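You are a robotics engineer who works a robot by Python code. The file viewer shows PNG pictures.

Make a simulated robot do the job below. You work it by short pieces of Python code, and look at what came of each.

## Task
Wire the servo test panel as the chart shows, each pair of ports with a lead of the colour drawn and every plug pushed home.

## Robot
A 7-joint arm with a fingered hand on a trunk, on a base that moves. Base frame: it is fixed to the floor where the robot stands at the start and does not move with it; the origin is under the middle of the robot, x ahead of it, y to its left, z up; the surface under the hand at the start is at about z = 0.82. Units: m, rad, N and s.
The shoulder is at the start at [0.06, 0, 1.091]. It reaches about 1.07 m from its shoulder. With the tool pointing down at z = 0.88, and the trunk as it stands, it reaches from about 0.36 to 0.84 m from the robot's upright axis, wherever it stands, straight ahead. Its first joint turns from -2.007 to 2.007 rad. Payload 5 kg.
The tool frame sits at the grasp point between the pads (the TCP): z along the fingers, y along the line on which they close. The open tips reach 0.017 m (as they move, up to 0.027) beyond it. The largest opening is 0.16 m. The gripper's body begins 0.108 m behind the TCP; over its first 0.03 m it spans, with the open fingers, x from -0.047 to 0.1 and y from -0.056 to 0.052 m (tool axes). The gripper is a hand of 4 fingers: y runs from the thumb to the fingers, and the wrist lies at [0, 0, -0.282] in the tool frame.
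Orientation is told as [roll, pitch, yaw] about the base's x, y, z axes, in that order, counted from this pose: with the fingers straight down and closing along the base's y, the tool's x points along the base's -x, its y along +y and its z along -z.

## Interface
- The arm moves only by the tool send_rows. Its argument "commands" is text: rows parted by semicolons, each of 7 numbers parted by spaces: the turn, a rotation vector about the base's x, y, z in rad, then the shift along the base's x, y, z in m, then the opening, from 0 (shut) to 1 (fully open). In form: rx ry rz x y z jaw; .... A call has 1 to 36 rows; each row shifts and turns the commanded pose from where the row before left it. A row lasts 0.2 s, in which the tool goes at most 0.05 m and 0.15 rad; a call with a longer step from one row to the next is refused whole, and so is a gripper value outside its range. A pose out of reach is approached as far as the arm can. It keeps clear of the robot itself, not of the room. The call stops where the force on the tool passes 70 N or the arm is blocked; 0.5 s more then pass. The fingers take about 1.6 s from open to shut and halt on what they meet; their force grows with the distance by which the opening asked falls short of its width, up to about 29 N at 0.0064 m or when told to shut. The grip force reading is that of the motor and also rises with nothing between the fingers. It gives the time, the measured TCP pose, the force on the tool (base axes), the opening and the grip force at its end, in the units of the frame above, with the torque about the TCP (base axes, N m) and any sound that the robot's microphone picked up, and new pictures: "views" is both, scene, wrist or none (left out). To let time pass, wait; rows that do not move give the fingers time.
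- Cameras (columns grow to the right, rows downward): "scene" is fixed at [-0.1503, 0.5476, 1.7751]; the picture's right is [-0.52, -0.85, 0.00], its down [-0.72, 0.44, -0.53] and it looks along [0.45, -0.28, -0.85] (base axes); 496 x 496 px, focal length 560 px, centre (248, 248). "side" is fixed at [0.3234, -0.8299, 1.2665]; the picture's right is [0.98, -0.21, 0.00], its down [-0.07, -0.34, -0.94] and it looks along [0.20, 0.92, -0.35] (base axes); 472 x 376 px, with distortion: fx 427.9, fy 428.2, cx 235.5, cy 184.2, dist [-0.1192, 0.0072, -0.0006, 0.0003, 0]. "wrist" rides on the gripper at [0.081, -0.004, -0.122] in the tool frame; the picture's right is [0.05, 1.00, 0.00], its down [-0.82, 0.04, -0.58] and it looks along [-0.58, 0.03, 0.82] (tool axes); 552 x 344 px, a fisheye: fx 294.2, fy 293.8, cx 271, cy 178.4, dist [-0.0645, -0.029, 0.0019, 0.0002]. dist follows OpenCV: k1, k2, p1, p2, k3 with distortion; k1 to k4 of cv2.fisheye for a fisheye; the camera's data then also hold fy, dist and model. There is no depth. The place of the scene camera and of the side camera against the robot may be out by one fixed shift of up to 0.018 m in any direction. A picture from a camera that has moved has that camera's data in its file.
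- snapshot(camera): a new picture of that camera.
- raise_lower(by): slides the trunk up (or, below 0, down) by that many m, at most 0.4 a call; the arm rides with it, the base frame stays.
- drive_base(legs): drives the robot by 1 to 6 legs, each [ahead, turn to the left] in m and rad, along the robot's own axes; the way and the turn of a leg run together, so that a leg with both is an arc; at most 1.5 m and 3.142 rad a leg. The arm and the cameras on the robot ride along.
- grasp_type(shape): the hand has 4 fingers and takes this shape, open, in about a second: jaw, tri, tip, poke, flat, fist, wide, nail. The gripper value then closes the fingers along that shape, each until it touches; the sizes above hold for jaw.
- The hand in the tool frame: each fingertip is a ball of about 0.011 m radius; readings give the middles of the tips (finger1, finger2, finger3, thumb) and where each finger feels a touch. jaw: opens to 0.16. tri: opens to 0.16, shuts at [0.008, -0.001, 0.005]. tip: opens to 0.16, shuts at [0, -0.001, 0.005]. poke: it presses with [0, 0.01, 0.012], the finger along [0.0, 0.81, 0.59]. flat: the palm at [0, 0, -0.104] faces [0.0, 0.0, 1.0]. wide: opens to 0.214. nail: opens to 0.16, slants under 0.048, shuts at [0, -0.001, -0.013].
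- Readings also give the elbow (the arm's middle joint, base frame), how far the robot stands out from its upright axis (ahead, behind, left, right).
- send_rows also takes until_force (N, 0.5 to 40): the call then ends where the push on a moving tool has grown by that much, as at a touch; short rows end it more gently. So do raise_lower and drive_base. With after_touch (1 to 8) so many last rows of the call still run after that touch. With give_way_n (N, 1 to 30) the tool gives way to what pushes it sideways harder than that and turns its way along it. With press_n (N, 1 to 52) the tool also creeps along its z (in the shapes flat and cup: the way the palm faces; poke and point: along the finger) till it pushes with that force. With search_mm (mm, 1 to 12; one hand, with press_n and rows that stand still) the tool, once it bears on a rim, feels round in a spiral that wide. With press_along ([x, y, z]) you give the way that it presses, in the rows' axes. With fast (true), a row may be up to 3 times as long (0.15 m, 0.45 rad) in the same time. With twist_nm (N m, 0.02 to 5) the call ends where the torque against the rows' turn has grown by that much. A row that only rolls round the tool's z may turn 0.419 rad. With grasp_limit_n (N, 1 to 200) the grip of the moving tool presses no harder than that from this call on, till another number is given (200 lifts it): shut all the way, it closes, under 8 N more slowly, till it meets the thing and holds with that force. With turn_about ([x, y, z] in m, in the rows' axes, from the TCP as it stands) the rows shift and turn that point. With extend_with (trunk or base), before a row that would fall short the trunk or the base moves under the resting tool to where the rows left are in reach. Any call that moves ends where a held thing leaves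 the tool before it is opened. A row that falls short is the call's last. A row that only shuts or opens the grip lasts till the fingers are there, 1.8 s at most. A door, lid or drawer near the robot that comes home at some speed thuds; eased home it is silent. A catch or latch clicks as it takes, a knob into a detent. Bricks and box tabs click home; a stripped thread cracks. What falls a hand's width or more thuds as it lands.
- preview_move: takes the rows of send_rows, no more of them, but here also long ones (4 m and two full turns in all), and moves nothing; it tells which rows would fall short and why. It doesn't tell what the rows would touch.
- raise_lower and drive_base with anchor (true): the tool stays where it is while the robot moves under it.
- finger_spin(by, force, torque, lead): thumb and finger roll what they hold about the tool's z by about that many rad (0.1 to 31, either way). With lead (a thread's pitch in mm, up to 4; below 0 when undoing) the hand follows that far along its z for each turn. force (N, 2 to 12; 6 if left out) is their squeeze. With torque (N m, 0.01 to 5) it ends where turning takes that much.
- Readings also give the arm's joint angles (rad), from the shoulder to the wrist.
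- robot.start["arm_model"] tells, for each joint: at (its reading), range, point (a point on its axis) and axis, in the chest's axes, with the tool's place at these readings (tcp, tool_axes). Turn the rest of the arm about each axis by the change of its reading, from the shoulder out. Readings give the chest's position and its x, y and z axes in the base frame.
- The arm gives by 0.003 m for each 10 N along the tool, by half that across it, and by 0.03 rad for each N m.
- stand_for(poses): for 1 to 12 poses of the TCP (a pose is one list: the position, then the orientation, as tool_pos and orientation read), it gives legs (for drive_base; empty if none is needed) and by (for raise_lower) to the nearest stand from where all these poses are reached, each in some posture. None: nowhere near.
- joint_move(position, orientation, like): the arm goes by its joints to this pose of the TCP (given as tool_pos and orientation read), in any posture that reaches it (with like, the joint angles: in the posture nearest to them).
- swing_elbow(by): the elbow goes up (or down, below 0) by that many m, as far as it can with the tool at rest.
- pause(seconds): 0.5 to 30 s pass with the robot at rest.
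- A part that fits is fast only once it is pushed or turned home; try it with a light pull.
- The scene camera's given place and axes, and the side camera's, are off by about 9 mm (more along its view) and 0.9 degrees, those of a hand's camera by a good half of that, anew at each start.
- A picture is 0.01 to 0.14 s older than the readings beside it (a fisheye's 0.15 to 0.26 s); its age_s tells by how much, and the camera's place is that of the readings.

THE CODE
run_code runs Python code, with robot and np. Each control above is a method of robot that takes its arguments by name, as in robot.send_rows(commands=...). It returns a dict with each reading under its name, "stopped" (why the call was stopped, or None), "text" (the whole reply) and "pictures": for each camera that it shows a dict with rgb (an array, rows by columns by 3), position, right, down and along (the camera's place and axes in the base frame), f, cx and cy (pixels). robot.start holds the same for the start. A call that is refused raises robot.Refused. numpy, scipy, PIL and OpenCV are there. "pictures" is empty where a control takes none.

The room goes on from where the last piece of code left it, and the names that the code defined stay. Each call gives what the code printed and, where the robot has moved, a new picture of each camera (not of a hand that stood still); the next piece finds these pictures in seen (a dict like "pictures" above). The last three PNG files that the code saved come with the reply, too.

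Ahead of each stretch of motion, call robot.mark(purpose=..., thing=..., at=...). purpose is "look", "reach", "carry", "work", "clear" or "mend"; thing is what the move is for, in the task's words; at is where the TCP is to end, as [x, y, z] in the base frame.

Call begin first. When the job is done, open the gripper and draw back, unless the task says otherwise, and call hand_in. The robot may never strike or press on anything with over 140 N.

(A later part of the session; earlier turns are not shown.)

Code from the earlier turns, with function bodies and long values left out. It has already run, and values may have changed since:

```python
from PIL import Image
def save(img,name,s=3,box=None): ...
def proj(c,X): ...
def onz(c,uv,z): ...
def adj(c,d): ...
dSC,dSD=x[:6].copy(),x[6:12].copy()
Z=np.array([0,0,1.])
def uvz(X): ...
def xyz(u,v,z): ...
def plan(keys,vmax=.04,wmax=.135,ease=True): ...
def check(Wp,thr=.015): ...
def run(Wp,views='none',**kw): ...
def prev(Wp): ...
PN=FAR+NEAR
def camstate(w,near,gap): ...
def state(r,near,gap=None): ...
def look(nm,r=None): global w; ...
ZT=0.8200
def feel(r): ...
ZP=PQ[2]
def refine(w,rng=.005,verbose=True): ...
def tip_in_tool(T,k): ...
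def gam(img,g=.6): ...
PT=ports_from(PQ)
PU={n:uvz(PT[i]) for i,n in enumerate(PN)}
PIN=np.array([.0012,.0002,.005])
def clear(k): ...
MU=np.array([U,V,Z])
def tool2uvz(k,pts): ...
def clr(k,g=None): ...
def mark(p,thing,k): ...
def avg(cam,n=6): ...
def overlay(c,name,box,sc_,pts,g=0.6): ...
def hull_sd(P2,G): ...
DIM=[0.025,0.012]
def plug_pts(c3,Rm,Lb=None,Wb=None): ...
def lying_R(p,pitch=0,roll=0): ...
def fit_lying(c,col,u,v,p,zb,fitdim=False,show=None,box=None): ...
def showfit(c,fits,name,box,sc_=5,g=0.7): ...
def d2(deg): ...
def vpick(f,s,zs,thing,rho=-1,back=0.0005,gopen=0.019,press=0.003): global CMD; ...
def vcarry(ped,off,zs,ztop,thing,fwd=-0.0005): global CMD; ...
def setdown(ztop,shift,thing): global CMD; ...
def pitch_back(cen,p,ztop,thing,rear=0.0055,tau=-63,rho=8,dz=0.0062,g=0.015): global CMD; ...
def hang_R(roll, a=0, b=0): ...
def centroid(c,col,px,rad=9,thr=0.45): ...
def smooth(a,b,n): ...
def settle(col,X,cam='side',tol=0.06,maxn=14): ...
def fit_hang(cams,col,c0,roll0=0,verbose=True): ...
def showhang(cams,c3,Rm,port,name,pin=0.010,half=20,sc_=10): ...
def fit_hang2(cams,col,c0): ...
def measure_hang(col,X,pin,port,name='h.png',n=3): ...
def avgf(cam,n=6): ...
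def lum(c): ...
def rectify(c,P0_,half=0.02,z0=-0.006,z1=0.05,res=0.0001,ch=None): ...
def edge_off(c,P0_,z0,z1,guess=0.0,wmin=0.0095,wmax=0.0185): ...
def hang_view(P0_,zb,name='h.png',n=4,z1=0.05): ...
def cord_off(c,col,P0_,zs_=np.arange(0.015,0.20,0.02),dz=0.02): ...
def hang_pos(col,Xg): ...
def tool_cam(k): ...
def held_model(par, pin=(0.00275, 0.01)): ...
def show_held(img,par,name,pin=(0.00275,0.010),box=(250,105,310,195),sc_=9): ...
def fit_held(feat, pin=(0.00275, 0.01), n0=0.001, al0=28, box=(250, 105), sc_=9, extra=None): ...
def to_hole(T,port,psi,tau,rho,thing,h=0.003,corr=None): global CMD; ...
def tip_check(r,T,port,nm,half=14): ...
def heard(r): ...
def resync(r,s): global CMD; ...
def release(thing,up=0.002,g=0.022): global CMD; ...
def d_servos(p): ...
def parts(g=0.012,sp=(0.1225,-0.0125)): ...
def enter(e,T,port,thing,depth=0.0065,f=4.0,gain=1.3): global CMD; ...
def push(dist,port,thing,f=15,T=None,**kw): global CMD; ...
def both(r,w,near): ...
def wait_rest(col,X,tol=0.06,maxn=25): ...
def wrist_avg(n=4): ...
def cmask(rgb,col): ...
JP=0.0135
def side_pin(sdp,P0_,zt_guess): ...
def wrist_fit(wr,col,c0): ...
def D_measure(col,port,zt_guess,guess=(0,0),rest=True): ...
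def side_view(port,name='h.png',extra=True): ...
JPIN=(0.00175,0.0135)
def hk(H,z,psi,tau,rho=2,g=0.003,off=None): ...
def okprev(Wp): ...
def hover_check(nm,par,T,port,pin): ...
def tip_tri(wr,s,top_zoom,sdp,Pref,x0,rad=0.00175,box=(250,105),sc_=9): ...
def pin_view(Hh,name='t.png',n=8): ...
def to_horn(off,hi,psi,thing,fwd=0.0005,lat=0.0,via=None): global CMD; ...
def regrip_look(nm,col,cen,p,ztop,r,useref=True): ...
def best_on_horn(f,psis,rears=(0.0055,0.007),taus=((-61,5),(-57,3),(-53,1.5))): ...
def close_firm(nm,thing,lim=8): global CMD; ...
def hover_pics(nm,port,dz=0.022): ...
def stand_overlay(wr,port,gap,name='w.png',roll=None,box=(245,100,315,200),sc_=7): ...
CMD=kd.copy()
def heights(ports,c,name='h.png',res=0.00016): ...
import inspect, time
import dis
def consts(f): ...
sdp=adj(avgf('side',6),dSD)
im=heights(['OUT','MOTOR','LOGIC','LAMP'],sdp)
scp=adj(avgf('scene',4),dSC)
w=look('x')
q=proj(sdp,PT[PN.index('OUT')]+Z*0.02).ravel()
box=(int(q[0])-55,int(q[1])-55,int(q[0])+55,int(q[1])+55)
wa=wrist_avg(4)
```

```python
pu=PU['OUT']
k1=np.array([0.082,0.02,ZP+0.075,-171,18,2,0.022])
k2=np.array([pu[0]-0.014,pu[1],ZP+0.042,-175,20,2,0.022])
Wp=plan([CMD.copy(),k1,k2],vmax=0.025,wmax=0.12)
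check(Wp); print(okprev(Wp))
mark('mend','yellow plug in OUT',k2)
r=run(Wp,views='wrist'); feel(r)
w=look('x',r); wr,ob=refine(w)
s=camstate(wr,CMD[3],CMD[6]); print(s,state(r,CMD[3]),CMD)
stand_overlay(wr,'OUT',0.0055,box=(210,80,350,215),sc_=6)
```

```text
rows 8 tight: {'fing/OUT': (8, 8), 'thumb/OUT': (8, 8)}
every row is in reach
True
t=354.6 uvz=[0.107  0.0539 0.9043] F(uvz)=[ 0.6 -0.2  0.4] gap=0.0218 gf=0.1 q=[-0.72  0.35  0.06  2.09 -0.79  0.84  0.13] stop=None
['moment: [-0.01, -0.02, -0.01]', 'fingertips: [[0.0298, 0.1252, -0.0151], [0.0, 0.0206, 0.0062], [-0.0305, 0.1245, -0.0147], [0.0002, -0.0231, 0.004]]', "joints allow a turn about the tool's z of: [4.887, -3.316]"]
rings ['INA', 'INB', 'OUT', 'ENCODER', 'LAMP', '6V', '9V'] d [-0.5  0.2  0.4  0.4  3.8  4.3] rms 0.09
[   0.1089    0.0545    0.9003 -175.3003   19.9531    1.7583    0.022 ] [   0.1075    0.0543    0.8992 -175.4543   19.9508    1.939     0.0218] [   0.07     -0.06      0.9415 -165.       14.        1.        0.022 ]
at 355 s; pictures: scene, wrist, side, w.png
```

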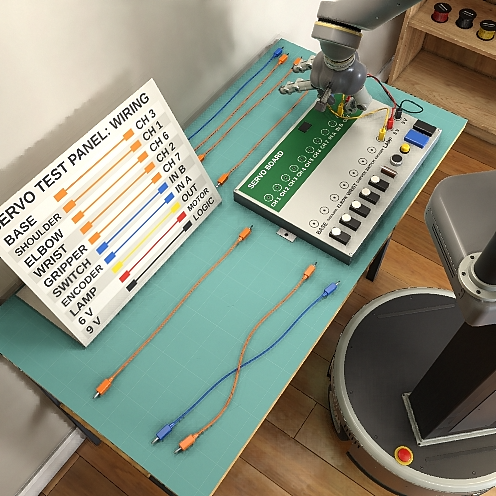

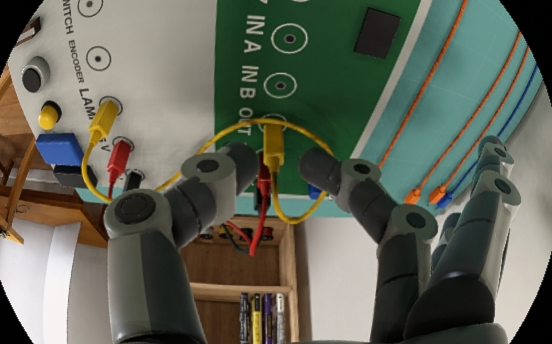

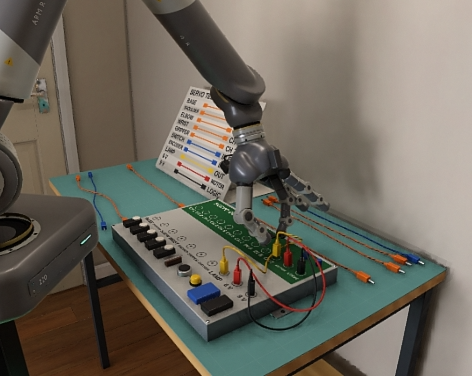

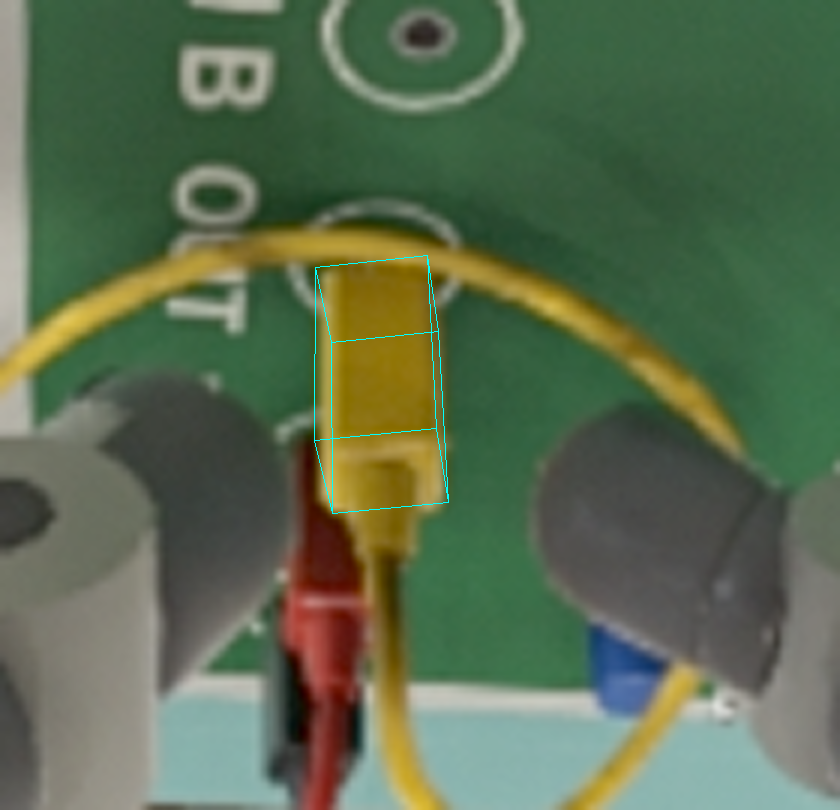

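```python
CMD=Wp[-1].copy()
pts=[]
for zx,zy in [(100,305),(230,248),(370,243),(520,290),(660,375)]:
    px=np.array([zx/6+210-0.5,zy/6+80-0.5])
    row=[]
    for z in np.arange(0.0015,0.03,0.005):
        X=np.ravel(onz(wr,px,ZP+z)); row.append(X); pts.append(X)
    print(np.round([uvz(x)[:2] for x in row],4).tolist())
q=proj(sdp,PT[PN.index('OUT')]+Z*0.01).ravel()
box=(int(q[0])-30,int(q[1])-25,int(q[0])+30,int(q[1])+25)
c=dict(sdp); c['rgb']=np.clip(sdp['rgb'],0,255).astype(np.uint8)
overlay(c,'t.png',box,14,pts)
```

```text
[[0.1296, 0.0234], [0.1244, 0.0238], [0.1191, 0.0241], [0.1139, 0.0244], [0.1086, 0.0247], [0.1034, 0.025]]
[[0.1193, 0.0374], [0.1144, 0.0372], [0.1096, 0.0371], [0.1047, 0.0369], [0.0998, 0.0367], [0.0949, 0.0365]]
[[0.117, 0.0524], [0.1122, 0.0517], [0.1074, 0.051], [0.1026, 0.0502], [0.0978, 0.0495], [0.093, 0.0488]]
[[0.1222, 0.0701], [0.1173, 0.0687], [0.1123, 0.0673], [0.1073, 0.066], [0.1023, 0.0646], [0.0973, 0.0632]]
[[0.1343, 0.0896], [0.1289, 0.0875], [0.1234, 0.0854], [0.118, 0.0833], [0.1126, 0.0813], [0.1072, 0.0792]]
at 355 s; pictures: t.png
```

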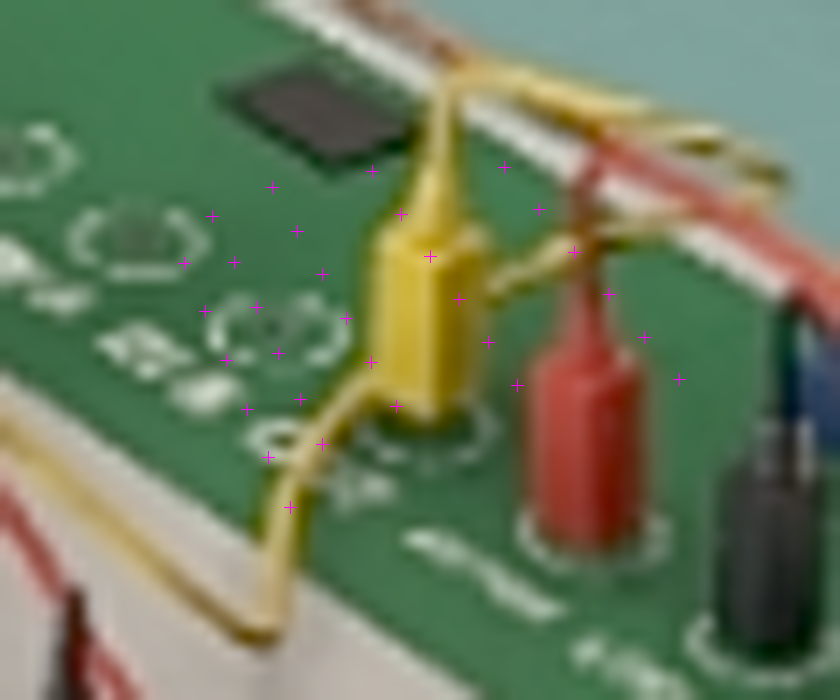

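```python
k1=np.array([pu[0]-0.0045,pu[1]-0.0005,ZP+0.030,-176,20,2,0.022])
k2=np.array([pu[0]-0.001,pu[1]-0.0006,ZP+0.0225,-177,20,2,0.019])
Wp=plan([CMD.copy(),k1,k2],vmax=0.008,wmax=0.1)
mark('mend','yellow plug in OUT',k2)
r=run(Wp,views='wrist',until_force=5); feel(r); CMD=Wp[-1].copy()
w=look('x',r); wr,ob=refine(w)
s=camstate(wr,CMD[3],CMD[6]); print(s,state(r,CMD[3]),CMD)
stand_overlay(wr,'OUT',0.0055,box=(210,80,350,215),sc_=6)
```

```text
t=356.3 uvz=[0.1218 0.0526 0.8853] F(uvz)=[-0.2 -0.1  0. ] gap=0.0190 gf=0.1 q=[-0.71  0.39  0.04  2.09 -0.8   0.8   0.17] stop=None
['moment: [0.03, 0.0, -0.01]', 'fingertips: [[0.03, 0.1225, -0.0125], [0.0005, 0.018, 0.0053], [-0.0294, 0.121, -0.011], [0.0, -0.0214, 0.0034]]', "joints allow a turn about the tool's z of: [4.712, -3.316]"]
rings ['INA', 'INB', 'ENCODER', 'LAMP', '6V'] d [-0.8 -0.1  1.  -0.3  0.1  0.5] rms 0.04
[   0.1218    0.054     0.8809 -177.225    19.9906    1.7673    0.019 ] [   0.1223    0.053     0.8802 -177.42     20.0075    1.8844    0.019 ] [   0.1207    0.0533    0.879  -177.       20.        2.        0.019 ]
at 356 s; pictures: scene, wrist, side, w.png
```

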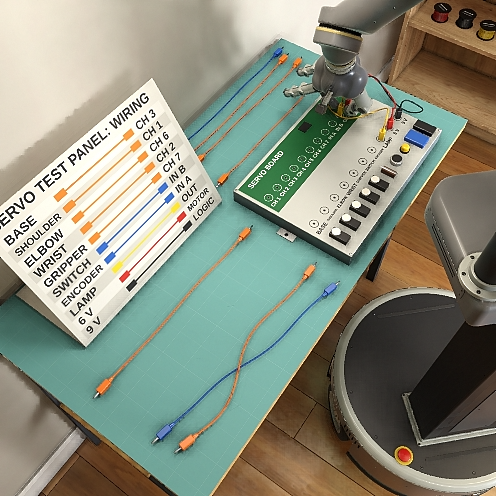

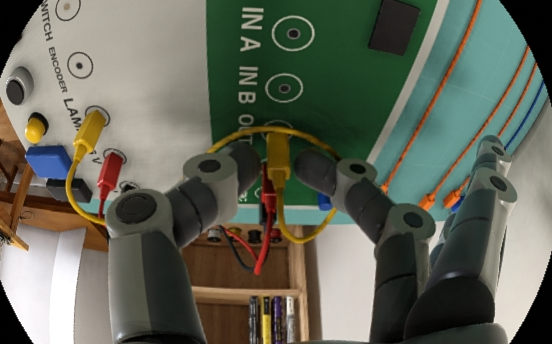

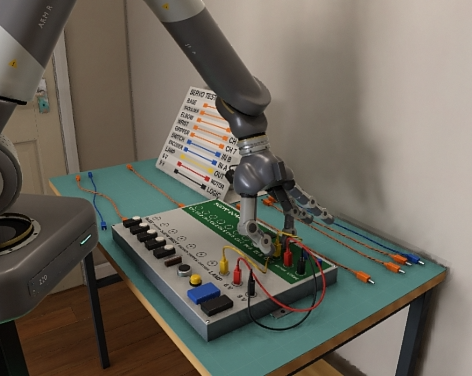

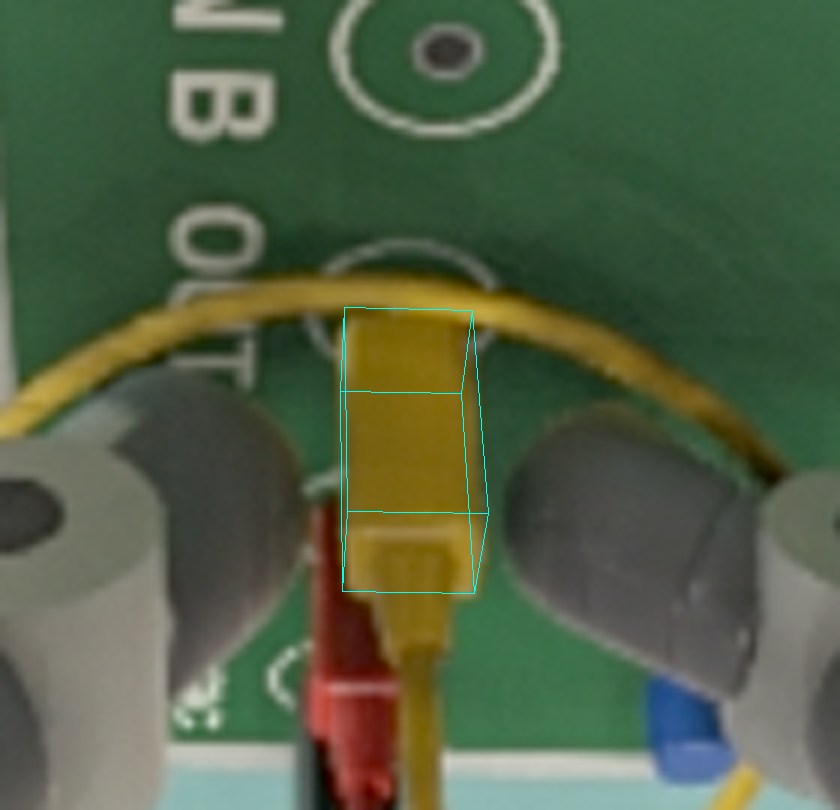

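```python
k2=CMD.copy(); k2[6]=0.004
mark('mend','yellow plug in OUT',k2)
r=run([CMD.copy(),k2],views='none',grasp_limit_n=16); feel(r); CMD=k2.copy()
T=tip_in_tool(PT[PN.index('OUT')]+Z*(0.0055-JP),state(r,CMD[3]))
print(T)
out=push(0.011,'OUT','yellow plug in OUT',15,T)
print(type(out), CMD)
```

```text
t=358.3 uvz=[0.1206 0.0535 0.8859] F(uvz)=[-0.4  1.5 -0.1] gap=0.0091 gf=15.1 q=[-0.71  0.39  0.04  2.09 -0.8   0.79  0.17] stop=None
['moment: [0.04, -0.06, -0.02]', 'fingertips: [[0.0302, 0.0957, 0.0046], [-0.0003, 0.0129, 0.0065], [-0.0295, 0.0952, 0.0042], [0.0003, -0.0165, 0.0031]]', 'touch: [-, [0.0004, 0.0057, 0.0065], -, [0.0007, -0.0065, 0.0028]]', "joints allow a turn about the tool's z of: [4.712, -3.316]"]
[ 0.0105 -0.0011  0.0306]
t=360.1 uvz=[0.1219 0.0541 0.8781] F(uvz)=[ 2.4 -1.  12.4] gap=0.0092 gf=16.0 q=[-0.72  0.4   0.04  2.09 -0.81  0.78  0.19] stop=None
['moment: [-0.03, 0.02, -0.02]', 'fingertips: [[0.0298, 0.0939, 0.0057], [-0.0003, 0.0139, 0.0049], [-0.0296, 0.0953, 0.0056], [0.0002, -0.0143, 0.0031]]', 'touch: [-, [-0.0003, 0.0062, 0.0052], -, [0.0002, -0.0063, 0.004]]', "joints allow a turn about the tool's z of: [4.712, -3.316]"]
rings ['INA', 'INB', 'ENCODER', 'LAMP', '6V'] d [-0.4 -1.4  1.  -0.8 -0.1  0.4] rms 0.10
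[] pinch h mm 18.6 cmd-act -7.1 tip depth 13.7
<class 'tuple'> [   0.1207    0.0533    0.868  -177.       20.        2.        0.004 ]
at 360 s; pictures: scene, wrist, side, w.png
```

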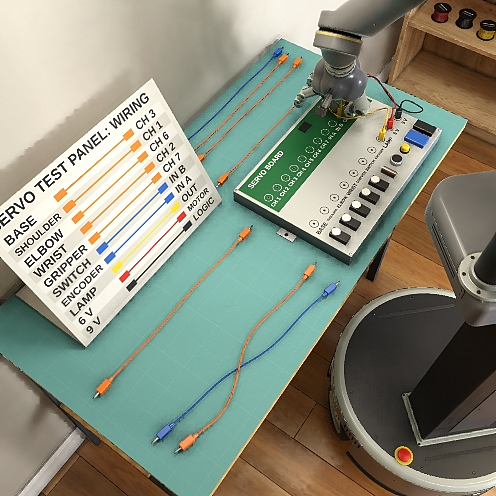

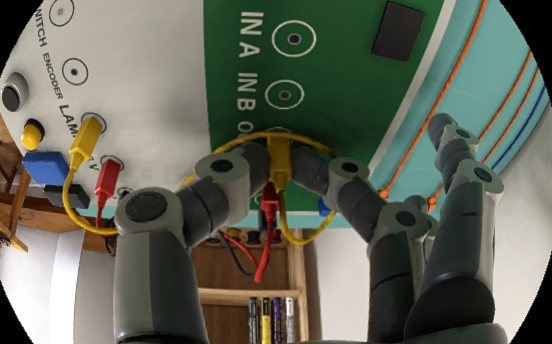

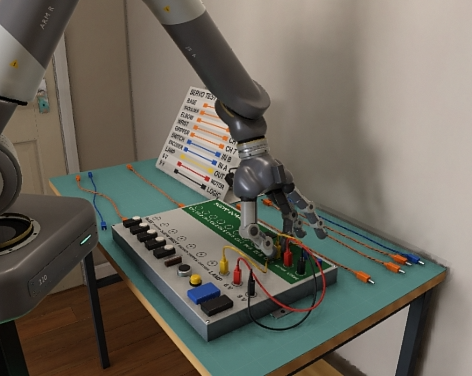

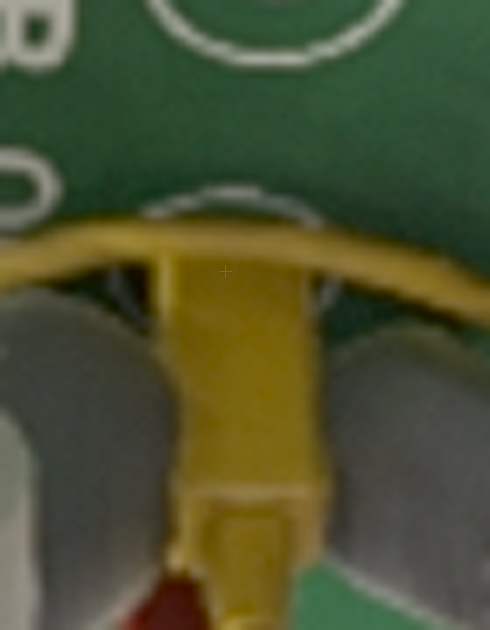

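```python
print(out[0]['text'] if isinstance(out[0],dict) else out[0])
wa=wrist_avg(4); wa['rgb']=np.clip(wa['rgb'],0,255).astype(np.uint8)
wr,ob=refine(wa)
stand_overlay(wr,'OUT',0.001,box=(240,110,320,210),sc_=8)
sdp=adj(avgf('side',6),dSD)
Image.fromarray(heights(['OUT','MOTOR','LOGIC','LAMP'],sdp)).save('h.png')
```

```text
time_s: 360.1
tool_pos: [0.5433, -0.1471, 0.8781]
orientation: [0.036, -0.35, -1.132]
contact_force: [0.0, -2.6, 12.4]
moment: [-0.03, 0.02, -0.02]
finger_gap: 0.0092
grasp_force: 16.0
shape: tip
fingertips: [[0.0298, 0.0939, 0.0057], [-0.0003, 0.0139, 0.0049], [-0.0296, 0.0953, 0.0056], [0.0002, -0.0143, 0.0031]]
touch: [-, [-0.0003, 0.0062, 0.0052], -, [0.0002, -0.0063, 0.004]]
joint angles: [-0.716, 0.403, 0.037, 2.093, -0.806, 0.778, 0.194]
elbow: [0.2424, -0.1636, 1.4296]
joints allow a turn about the tool's z of: [4.712, -3.316]
trunk travel left (down, up): [-0.702, 0.288]
robot x, y, heading: [0.0091, -0.1986, -0.391]
stands out: [0.576, 0.302, 0.377, 0.345]
chest position: [0.0104, -0.1995, 1.0925]
chest axes: [[0.9243, -0.3818, 0.0004], [0.3818, 0.9243, 0.0002], [-0.0005, -0.0001, 1.0]]
rings ['INA', 'INB'] d [-6.1  2.1  3.6 -0.4  0.   0.8] rms 0.10
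at 360 s; pictures: w.png, h.png
```

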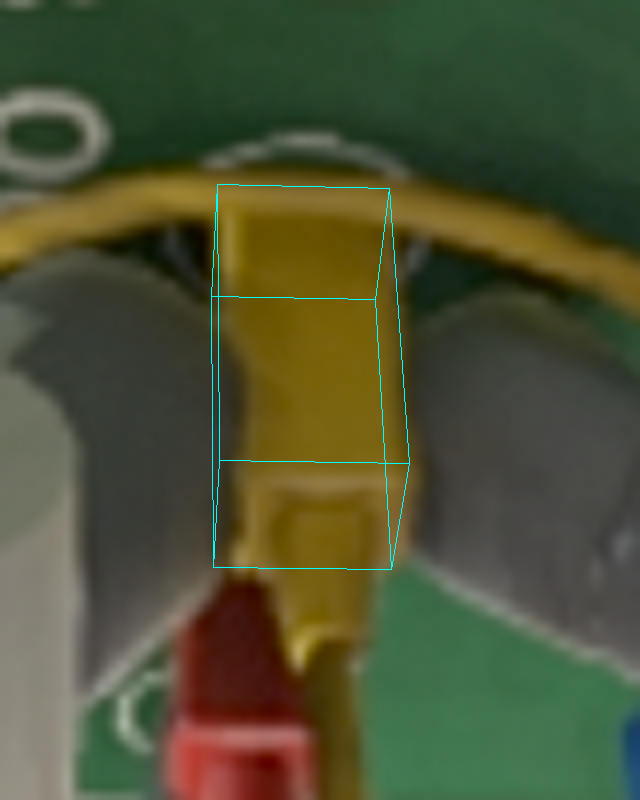

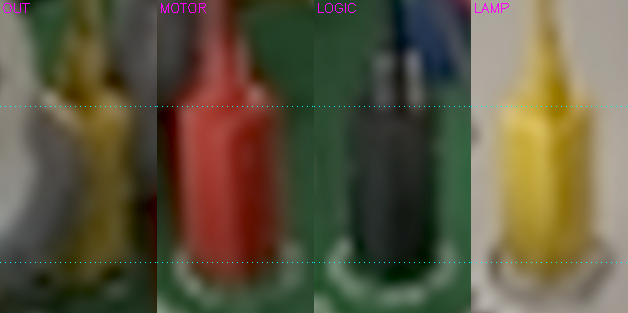

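```python
out=push(0.005,'OUT','yellow plug in OUT',7,T)
print(CMD)
sdp=adj(avgf('side',6),dSD)
Image.fromarray(heights(['OUT','MOTOR','LOGIC','LAMP'],sdp)).save('h.png')
```

```text
t=361.5 uvz=[0.1208 0.0522 0.8777] F(uvz)=[-0.3  0.3  2.8] gap=0.0091 gf=15.9 q=[-0.72  0.4   0.04  2.1  -0.81  0.78  0.2 ] stop=stopped in row 4: the force on the tool changed by as much as was asked; the commanded pose now lies on the row's line, as far along as the tool got
['moment: [-0.03, -0.02, 0.0]', 'fingertips: [[0.0298, 0.0939, 0.0057], [0.0002, 0.0133, 0.0059], [-0.0296, 0.0953, 0.0056], [0.0, -0.0167, 0.0029]]', 'touch: [-, [0.0, 0.0063, 0.0049], -, [0.0, -0.0065, 0.0041]]', "joints allow a turn about the tool's z of: [4.712, -3.316]"]
rings ['INA', 'INB', 'ENCODER', 'LAMP', '6V'] d [-0.4 -0.9 -0.7 -1.4 -0.   1.3] rms 0.10
[] pinch h mm 18.3 cmd-act -3.0 tip depth 14.1
[   0.1207    0.0533    0.8717 -177.       20.        2.        0.004 ]
at 362 s; pictures: scene, wrist, side, w.png, h.png
```

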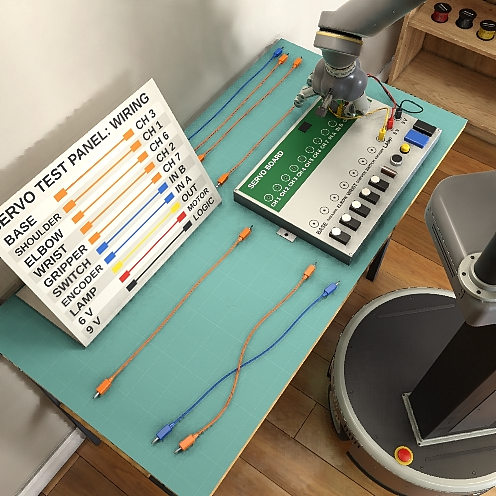

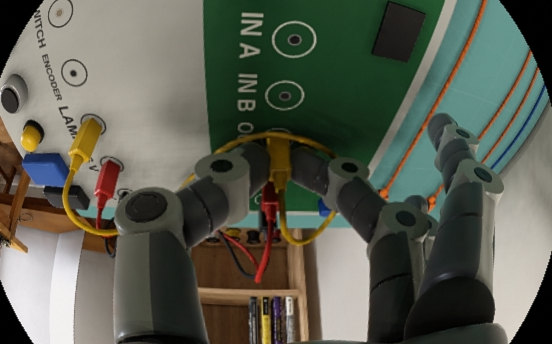

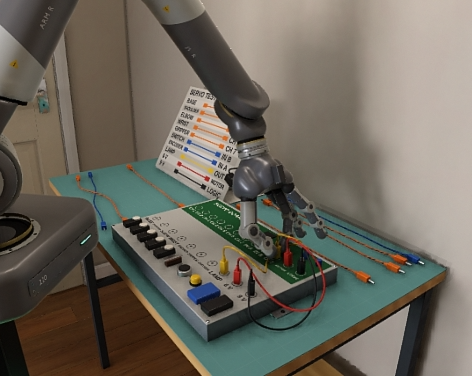

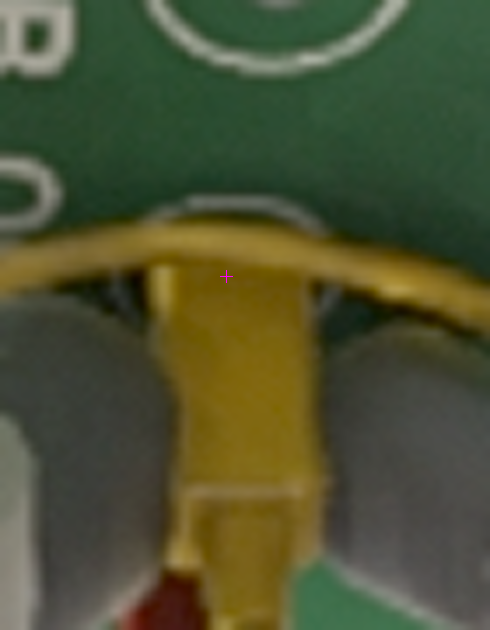

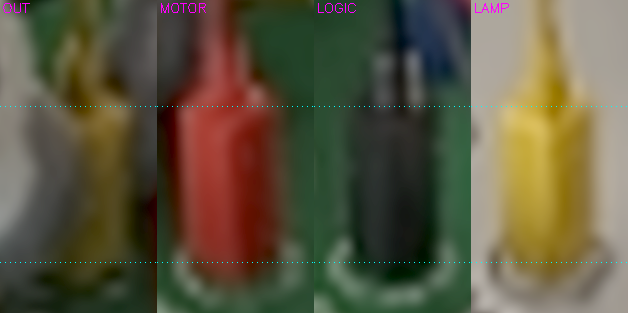

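```python
scp=adj(avg('scene',6),dSC)
fb=fit_lying(scp,'blue',-0.271,-0.160,-12,ZT); fo=fit_lying(scp,'orange',-0.261,-0.106,0,ZT)
print(fb); print(fo)
def pv(keys,vmax=0.12,wmax=0.4):
    Wp=plan(keys,vmax=vmax,wmax=wmax,ease=False)
    t=prev(Wp)
    return len(Wp),t
for p0 in (0,-360):
    ks=[CMD.copy(),np.array([0.09,0.05,ZP+0.09,-177,10,1,0.022]),np.array([-0.1,-0.08,ZP+0.14,(-177+p0-12)/2,0,0,0.022]),np.array([-0.271,-0.160,ZT+0.07,p0-12,0,0,0.022]),np.array([-0.271,-0.160,ZT+0.014,p0-12,0,0,0.022]),np.array([-0.261,-0.106,ZT+0.026,p0,0,0,0.022]),np.array([-0.268,-0.106,ZT+0.02,p0,-62,8,0.016])]
    print(p0,pv(ks))
```

```text
(array([ -0.2724,  -0.1598, -13.2363,   0.024 ,   0.012 ]), 0.1318565527063301)
(array([-0.2622, -0.105 , -2.4039,  0.024 ,  0.012 ]), 0.13636596398104814)
every row is in reach
0 (13, 'every row is in reach\nfingertips at the last pose, as now bent (base frame): [[0.166, 0.1, 0.877], [0.23, 0.142, 0.84], [0.148, 0.123, 0.825], [0.257, 0.157, 0.837]]')
would fall short: row 9, 10, 11, 12, 13, 14 (row 9: the arm would meet the robot's body; short by 0.017 m and 0.14 rad; another posture of the arm reaches the last pose; with extend_with the robot looks for a place from which the rows are in reach)
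-360 (15, "would fall short: row 9, 10, 11, 12, 13, 14 (row 9: the arm would meet the robot's body; short by 0.017 m and 0.14 rad; another posture of the arm reaches the last pose; with extend_with the robot looks for a place from which the rows are in reach)\nfingertips at the last pose, as now bent (base frame): [[0.166, 0.1, 0.877], [0.23, 0.142, 0.84], [0.148, 0.123, 0.825], [0.257, 0.157, 0.838]]")
at 362 s; pictures: scene, wrist, side
```

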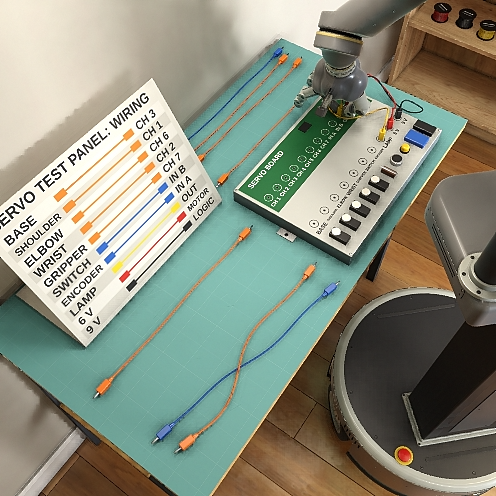

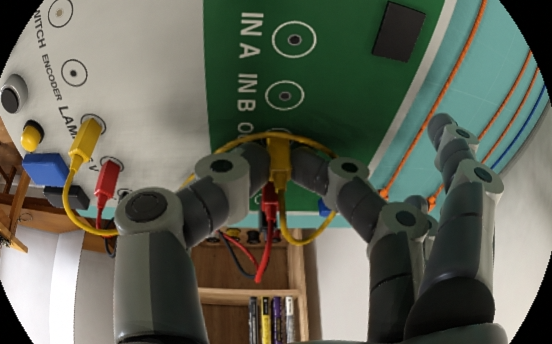

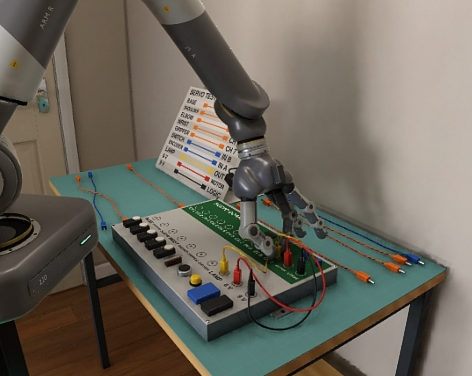

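```python
import sys
print(sys.version)
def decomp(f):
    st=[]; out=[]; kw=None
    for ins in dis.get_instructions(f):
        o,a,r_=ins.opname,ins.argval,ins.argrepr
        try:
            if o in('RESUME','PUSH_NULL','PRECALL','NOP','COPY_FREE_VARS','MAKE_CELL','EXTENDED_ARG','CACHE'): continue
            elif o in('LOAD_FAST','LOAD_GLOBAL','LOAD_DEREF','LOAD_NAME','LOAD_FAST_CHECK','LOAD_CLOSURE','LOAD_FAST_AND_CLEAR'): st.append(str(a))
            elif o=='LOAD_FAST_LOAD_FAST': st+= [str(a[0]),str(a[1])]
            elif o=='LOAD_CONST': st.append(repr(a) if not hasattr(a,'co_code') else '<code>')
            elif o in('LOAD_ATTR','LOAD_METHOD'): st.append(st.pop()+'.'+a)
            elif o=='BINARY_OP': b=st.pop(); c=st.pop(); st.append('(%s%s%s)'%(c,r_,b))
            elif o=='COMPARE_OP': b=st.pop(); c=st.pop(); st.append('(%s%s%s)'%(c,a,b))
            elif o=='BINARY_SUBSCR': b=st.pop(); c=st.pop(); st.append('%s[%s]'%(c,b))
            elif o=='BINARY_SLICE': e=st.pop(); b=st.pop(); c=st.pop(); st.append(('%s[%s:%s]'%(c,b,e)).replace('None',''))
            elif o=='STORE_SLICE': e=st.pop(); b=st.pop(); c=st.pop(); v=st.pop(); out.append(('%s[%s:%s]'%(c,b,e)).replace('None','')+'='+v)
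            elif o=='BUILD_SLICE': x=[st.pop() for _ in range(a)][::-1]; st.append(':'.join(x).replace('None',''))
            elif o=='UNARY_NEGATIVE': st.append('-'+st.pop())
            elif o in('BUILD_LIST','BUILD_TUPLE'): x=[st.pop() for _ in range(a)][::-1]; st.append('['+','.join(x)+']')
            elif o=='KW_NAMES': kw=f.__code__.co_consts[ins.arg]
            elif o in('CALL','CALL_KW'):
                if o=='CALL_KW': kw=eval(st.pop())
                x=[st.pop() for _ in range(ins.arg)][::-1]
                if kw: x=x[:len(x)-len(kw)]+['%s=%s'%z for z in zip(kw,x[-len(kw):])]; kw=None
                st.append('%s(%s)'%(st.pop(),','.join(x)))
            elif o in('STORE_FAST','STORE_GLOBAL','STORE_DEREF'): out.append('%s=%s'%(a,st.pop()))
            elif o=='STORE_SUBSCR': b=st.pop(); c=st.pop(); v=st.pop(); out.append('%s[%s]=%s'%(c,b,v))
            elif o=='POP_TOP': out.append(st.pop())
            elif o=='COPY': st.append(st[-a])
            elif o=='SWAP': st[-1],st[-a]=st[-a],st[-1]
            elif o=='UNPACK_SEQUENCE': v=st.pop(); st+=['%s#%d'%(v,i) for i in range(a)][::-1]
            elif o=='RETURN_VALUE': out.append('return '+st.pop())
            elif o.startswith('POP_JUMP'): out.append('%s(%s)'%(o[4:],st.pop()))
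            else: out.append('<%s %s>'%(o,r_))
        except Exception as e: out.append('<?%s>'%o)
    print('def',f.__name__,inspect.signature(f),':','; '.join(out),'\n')
for f in [vpick,vcarry,setdown,pitch_back,to_horn,regrip_look,close_firm,to_hole,enter,push,release,resync,hk,look,both]: decomp(f)
```

```text
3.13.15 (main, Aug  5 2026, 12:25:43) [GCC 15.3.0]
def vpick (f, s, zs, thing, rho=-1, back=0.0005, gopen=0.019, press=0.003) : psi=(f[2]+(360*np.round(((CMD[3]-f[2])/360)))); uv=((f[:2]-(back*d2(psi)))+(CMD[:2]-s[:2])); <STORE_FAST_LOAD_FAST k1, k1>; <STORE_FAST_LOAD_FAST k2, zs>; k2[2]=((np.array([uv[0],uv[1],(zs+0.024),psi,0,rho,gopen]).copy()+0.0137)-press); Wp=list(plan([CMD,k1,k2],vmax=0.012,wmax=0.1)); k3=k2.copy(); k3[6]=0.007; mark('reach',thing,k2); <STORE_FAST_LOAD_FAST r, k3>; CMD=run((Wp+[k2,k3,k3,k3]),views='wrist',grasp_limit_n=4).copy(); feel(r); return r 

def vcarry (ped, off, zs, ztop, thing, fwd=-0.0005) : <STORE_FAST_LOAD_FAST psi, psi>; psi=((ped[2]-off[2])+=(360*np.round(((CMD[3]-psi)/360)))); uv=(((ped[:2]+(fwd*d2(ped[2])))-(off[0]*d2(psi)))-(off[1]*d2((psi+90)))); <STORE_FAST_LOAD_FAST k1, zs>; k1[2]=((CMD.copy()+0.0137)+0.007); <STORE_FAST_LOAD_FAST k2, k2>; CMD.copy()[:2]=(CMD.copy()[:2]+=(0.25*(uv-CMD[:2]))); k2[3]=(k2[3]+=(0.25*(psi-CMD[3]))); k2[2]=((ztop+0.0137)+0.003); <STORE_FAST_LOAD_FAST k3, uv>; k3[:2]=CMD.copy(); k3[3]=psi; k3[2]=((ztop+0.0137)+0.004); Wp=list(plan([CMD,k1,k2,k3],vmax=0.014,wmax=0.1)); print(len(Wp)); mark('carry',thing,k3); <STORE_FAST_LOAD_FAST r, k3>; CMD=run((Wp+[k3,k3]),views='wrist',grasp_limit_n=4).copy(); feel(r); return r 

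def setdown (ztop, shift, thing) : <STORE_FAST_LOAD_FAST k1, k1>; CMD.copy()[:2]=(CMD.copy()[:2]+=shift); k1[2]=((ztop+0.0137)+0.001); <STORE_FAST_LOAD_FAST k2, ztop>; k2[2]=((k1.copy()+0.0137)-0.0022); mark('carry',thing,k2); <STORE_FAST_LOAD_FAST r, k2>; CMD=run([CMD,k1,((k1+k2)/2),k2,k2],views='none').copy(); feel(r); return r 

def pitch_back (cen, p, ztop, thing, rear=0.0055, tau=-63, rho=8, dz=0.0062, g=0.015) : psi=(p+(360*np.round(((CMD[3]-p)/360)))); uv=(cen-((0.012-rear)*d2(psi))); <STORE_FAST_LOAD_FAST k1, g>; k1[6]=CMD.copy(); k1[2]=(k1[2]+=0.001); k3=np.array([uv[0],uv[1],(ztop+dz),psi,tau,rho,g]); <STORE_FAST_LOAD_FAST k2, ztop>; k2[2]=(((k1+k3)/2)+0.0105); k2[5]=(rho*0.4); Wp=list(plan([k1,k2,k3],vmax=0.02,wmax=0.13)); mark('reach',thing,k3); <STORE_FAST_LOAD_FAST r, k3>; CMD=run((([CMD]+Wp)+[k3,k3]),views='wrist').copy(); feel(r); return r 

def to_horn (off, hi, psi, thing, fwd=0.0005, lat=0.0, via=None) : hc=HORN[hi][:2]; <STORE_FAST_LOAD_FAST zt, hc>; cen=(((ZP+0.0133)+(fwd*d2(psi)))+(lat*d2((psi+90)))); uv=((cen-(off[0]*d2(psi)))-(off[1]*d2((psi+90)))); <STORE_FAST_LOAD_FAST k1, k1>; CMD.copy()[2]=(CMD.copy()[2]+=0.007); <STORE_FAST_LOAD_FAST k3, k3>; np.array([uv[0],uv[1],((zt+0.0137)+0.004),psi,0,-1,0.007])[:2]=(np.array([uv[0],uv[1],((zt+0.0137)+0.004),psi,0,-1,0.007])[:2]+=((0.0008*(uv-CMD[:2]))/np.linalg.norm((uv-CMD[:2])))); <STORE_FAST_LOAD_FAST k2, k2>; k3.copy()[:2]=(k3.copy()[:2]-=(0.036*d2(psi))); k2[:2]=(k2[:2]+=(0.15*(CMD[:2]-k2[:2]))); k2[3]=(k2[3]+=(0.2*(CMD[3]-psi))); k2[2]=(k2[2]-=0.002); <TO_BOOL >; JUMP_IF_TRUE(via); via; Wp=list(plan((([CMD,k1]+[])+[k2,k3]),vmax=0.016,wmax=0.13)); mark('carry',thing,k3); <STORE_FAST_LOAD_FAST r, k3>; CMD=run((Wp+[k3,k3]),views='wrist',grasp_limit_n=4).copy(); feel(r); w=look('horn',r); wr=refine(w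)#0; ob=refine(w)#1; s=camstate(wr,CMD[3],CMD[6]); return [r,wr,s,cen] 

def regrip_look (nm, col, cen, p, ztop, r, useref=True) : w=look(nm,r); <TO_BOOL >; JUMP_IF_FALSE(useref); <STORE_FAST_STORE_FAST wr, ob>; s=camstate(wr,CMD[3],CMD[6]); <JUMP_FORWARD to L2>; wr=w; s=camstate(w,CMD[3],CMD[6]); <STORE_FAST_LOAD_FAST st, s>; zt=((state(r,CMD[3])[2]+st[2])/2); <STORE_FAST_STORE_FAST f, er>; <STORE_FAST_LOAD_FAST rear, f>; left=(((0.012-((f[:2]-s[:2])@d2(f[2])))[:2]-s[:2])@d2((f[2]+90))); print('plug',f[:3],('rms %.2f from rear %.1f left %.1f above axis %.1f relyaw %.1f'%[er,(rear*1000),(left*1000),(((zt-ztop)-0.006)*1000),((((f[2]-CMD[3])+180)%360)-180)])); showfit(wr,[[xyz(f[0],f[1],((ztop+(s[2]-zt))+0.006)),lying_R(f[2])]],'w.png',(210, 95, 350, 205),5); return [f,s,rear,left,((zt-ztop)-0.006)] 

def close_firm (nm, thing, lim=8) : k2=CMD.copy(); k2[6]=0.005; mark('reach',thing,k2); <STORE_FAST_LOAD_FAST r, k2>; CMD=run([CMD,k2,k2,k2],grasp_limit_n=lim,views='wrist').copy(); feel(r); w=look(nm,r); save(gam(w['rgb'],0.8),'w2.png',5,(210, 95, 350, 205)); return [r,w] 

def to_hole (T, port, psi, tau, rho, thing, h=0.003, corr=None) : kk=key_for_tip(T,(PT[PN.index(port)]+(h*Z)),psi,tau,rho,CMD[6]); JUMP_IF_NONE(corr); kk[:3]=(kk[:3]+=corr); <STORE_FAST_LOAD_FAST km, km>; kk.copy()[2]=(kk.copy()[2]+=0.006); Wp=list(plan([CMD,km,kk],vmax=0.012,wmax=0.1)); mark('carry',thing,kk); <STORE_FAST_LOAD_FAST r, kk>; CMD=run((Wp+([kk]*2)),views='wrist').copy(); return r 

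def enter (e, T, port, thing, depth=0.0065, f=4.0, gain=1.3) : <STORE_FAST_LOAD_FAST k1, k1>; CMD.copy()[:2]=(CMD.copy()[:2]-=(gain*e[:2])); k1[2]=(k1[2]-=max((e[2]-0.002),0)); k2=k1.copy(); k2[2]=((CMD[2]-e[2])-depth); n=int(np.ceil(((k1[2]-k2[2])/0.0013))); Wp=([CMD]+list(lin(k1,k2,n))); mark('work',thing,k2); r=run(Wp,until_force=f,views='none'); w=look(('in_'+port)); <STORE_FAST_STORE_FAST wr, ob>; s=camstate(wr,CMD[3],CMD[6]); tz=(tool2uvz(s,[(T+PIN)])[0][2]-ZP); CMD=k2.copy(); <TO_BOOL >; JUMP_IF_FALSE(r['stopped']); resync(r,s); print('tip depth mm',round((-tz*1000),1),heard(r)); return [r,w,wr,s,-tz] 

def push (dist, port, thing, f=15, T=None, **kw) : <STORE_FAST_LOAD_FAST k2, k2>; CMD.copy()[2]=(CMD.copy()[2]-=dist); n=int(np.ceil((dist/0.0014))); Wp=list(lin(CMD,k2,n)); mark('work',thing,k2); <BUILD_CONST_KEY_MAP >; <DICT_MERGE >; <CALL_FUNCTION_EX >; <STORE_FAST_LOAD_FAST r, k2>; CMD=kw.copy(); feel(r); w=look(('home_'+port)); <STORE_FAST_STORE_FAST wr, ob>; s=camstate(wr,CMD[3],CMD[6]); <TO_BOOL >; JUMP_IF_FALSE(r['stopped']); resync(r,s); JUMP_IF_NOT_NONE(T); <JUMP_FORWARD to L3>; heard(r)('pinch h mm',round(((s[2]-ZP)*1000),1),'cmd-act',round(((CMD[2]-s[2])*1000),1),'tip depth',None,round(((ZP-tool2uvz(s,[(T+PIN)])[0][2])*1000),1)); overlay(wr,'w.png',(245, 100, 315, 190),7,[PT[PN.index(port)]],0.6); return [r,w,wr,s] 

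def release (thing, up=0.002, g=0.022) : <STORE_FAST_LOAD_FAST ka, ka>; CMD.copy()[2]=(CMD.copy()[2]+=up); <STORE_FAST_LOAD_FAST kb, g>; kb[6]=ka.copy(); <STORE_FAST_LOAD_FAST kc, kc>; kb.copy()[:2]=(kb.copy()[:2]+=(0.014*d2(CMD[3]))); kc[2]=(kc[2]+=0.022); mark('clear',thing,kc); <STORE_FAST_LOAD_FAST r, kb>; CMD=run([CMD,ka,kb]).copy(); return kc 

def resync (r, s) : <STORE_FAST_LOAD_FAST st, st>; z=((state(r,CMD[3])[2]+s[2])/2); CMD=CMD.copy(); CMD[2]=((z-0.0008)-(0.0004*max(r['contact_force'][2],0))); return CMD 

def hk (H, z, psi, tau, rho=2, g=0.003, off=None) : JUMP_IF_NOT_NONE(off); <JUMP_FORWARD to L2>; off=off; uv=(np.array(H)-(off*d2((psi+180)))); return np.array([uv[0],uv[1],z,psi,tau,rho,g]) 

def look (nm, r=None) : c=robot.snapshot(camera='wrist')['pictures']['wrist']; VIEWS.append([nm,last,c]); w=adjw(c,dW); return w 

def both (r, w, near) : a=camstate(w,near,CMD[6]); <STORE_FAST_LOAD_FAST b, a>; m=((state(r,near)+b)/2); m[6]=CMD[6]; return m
at 362 s; pictures: none, as the robot has not moved
```

```python
kc=release('yellow plug in OUT',up=0.003,g=0.022)
kh=np.array([fb[0][0],fb[0][1],ZT+0.05,fb[0][2],0,-1,0.022])
ks=[CMD.copy(),kc,np.array([0.06,0.035,ZP+0.085,-168,12,1,0.022]),np.array([-0.10,-0.06,ZP+0.115,-95,2,0,0.022]),np.array([-0.255,-0.148,ZT+0.095,-22,0,-1,0.022]),kh]
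Wp=plan(ks,vmax=0.04,wmax=0.14)
check(Wp); ok=okprev(Wp); print(ok)
if ok:
    mark('reach','blue lead, first plug',kh)
    r=run(list(Wp)+[kh],views='wrist'); CMD=kh.copy(); feel(r)
    w=look('b1',r); s=camstate(w,CMD[3],CMD[6]); print(s,state(r,CMD[3]))
    f,er=fit_lying(w,'blue',fb[0][0],fb[0][1],fb[0][2],ZT); print(f,er)
    fo2,er=fit_lying(w,'orange',fo[0][0],fo[0][1],fo[0][2],ZT); print(fo2,er)
    showfit(w,[[xyz(f[0],f[1],ZT+0.006),lying_R(f[2])],[xyz(fo2[0],fo2[1],ZT+0.006),lying_R(fo2[2])]],'w.png',(130,70,350,205),4)
    sdp=adj(avgf('side',6),dSD)
    Image.fromarray(heights(['OUT','MOTOR','LOGIC','LAMP','6V','9V'],sdp)).save('h.png')
```

```text
t=363.2 uvz=[0.1205 0.0534 0.8792] F(uvz)=[-0.6  0.7 -0.2] gap=0.0228 gf=0.0 q=[-0.72  0.4   0.04  2.1  -0.81  0.78  0.2 ] stop=None
rows 24 tight: {'fing/panel': (9, 0), 'fing/OUT': (2, 0), 'thumb/panel': (8, 0), 'thumb/OUT': (6, 0)}
every row is in reach
True
t=368.7 uvz=[-0.2735 -0.161   0.8758] F(uvz)=[-0.6  1.   0.4] gap=0.0226 gf=0.1 q=[-1.02  0.27  0.67  2.33 -0.51  0.71 -1.94] stop=None
['moment: [0.0, 0.01, -0.01]', 'fingertips: [[0.0303, 0.1215, -0.0123], [0.0001, 0.0214, 0.0052], [-0.0296, 0.1244, -0.0156], [-0.0001, -0.0232, 0.0039]]', "joints allow a turn about the tool's z of: [5.236, -1.396]"]
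[ -0.2724  -0.1613   0.8704 -13.7467  -0.1155  -1.146    0.022 ] [ -0.2723  -0.1614   0.8708 -13.6086  -0.0573  -1.2032   0.0226]
[ -0.2737  -0.1603 -13.3122   0.024    0.012 ] 0.10758172648863679
[-0.2633 -0.1056 -1.3812  0.024   0.012 ] 0.12628679324968706
at 369 s; pictures: scene, wrist, side, w.png, h.png
```

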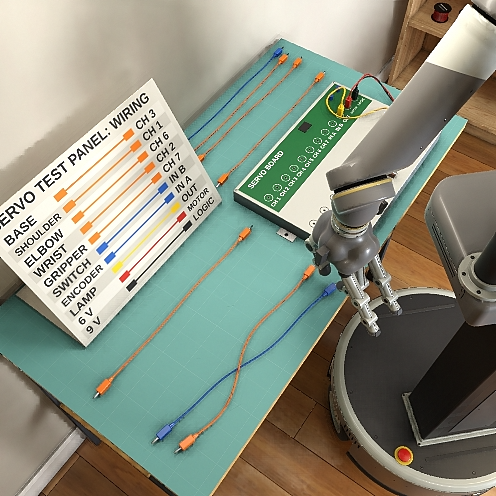

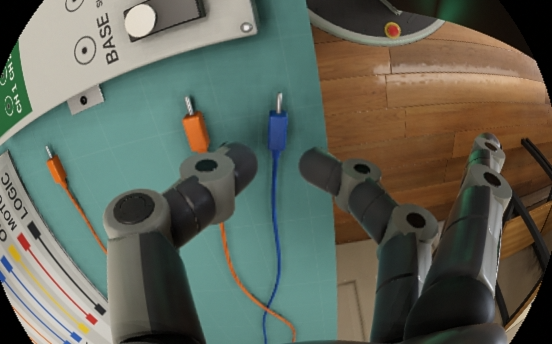

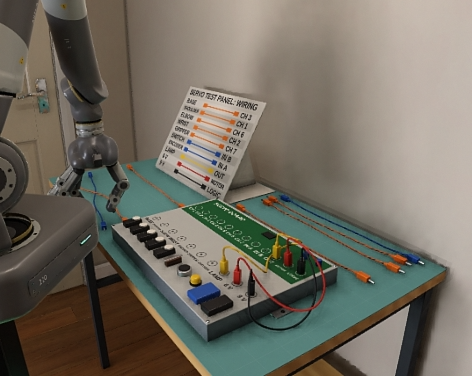

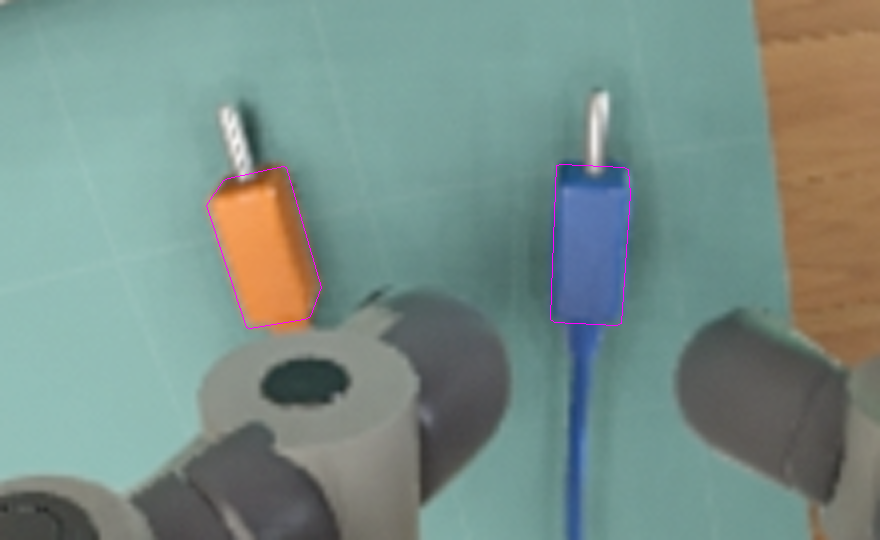

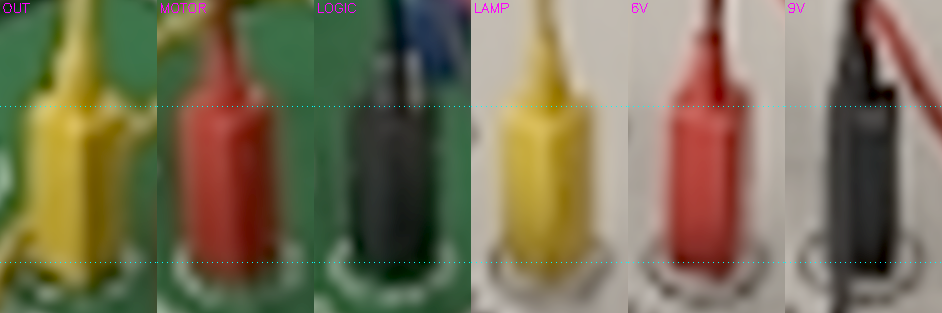

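```python
s=both(r,w,CMD[3]); 
s_h=camstate(w,CMD[3],CMD[6]); dCM=CMD[:2]-s_h[:2]
ped=np.array([fo2[0]+dCM[0],fo2[1]+dCM[1],fo2[2]])
r=vpick(f,s_h,ZT,'blue lead, first plug',back=-0.0005,press=0.0032)
w=look('b1g',r); s=camstate(w,CMD[3],CMD[6]); print(s,state(r,CMD[3]),CMD)
fg,er=fit_lying(w,'blue',f[0],f[1],f[2],ZT); print(fg,er)
off=np.array([(fg[:2]-s[:2])@d2(s[3]),(fg[:2]-s[:2])@d2(s[3]+90),fg[2]-s[3]]); print(off)
showfit(w,[[xyz(fg[0],fg[1],ZT+0.006),lying_R(fg[2])]],'w.png',(210,95,350,205),5)
```

```text
t=371.1 uvz=[-0.2738 -0.1591  0.8381] F(uvz)=[0.8 2.4 5.8] gap=0.0118 gf=3.3 q=[-1.09  0.37  0.59  2.34 -0.62  0.61 -1.79] stop=None
['moment: [0.04, -0.18, 0.0]', 'fingertips: [[0.0298, 0.1127, -0.0051], [-0.0003, 0.0134, 0.0051], [-0.0303, 0.1124, -0.0057], [0.0006, -0.0191, 0.0042]]', 'touch: [-, [-0.0002, 0.0036, 0.0059], -, [-0.0008, -0.0182, 0.0155]]', "joints allow a turn about the tool's z of: [3.491, -1.571]"]
[ -0.2734  -0.1582   0.8329 -13.721   -0.1578  -1.532    0.007 ] [ -0.2726  -0.1595   0.8331 -13.6639  -0.1146  -1.6043   0.0118] [ -0.2732  -0.159    0.8305 -13.3122   0.      -1.       0.007 ]
[ -0.2727  -0.1568 -11.4762   0.024    0.012 ] 0.18889931080598982
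[0.0004 0.0015 2.2449]
at 371 s; pictures: scene, wrist, side, w.png
```

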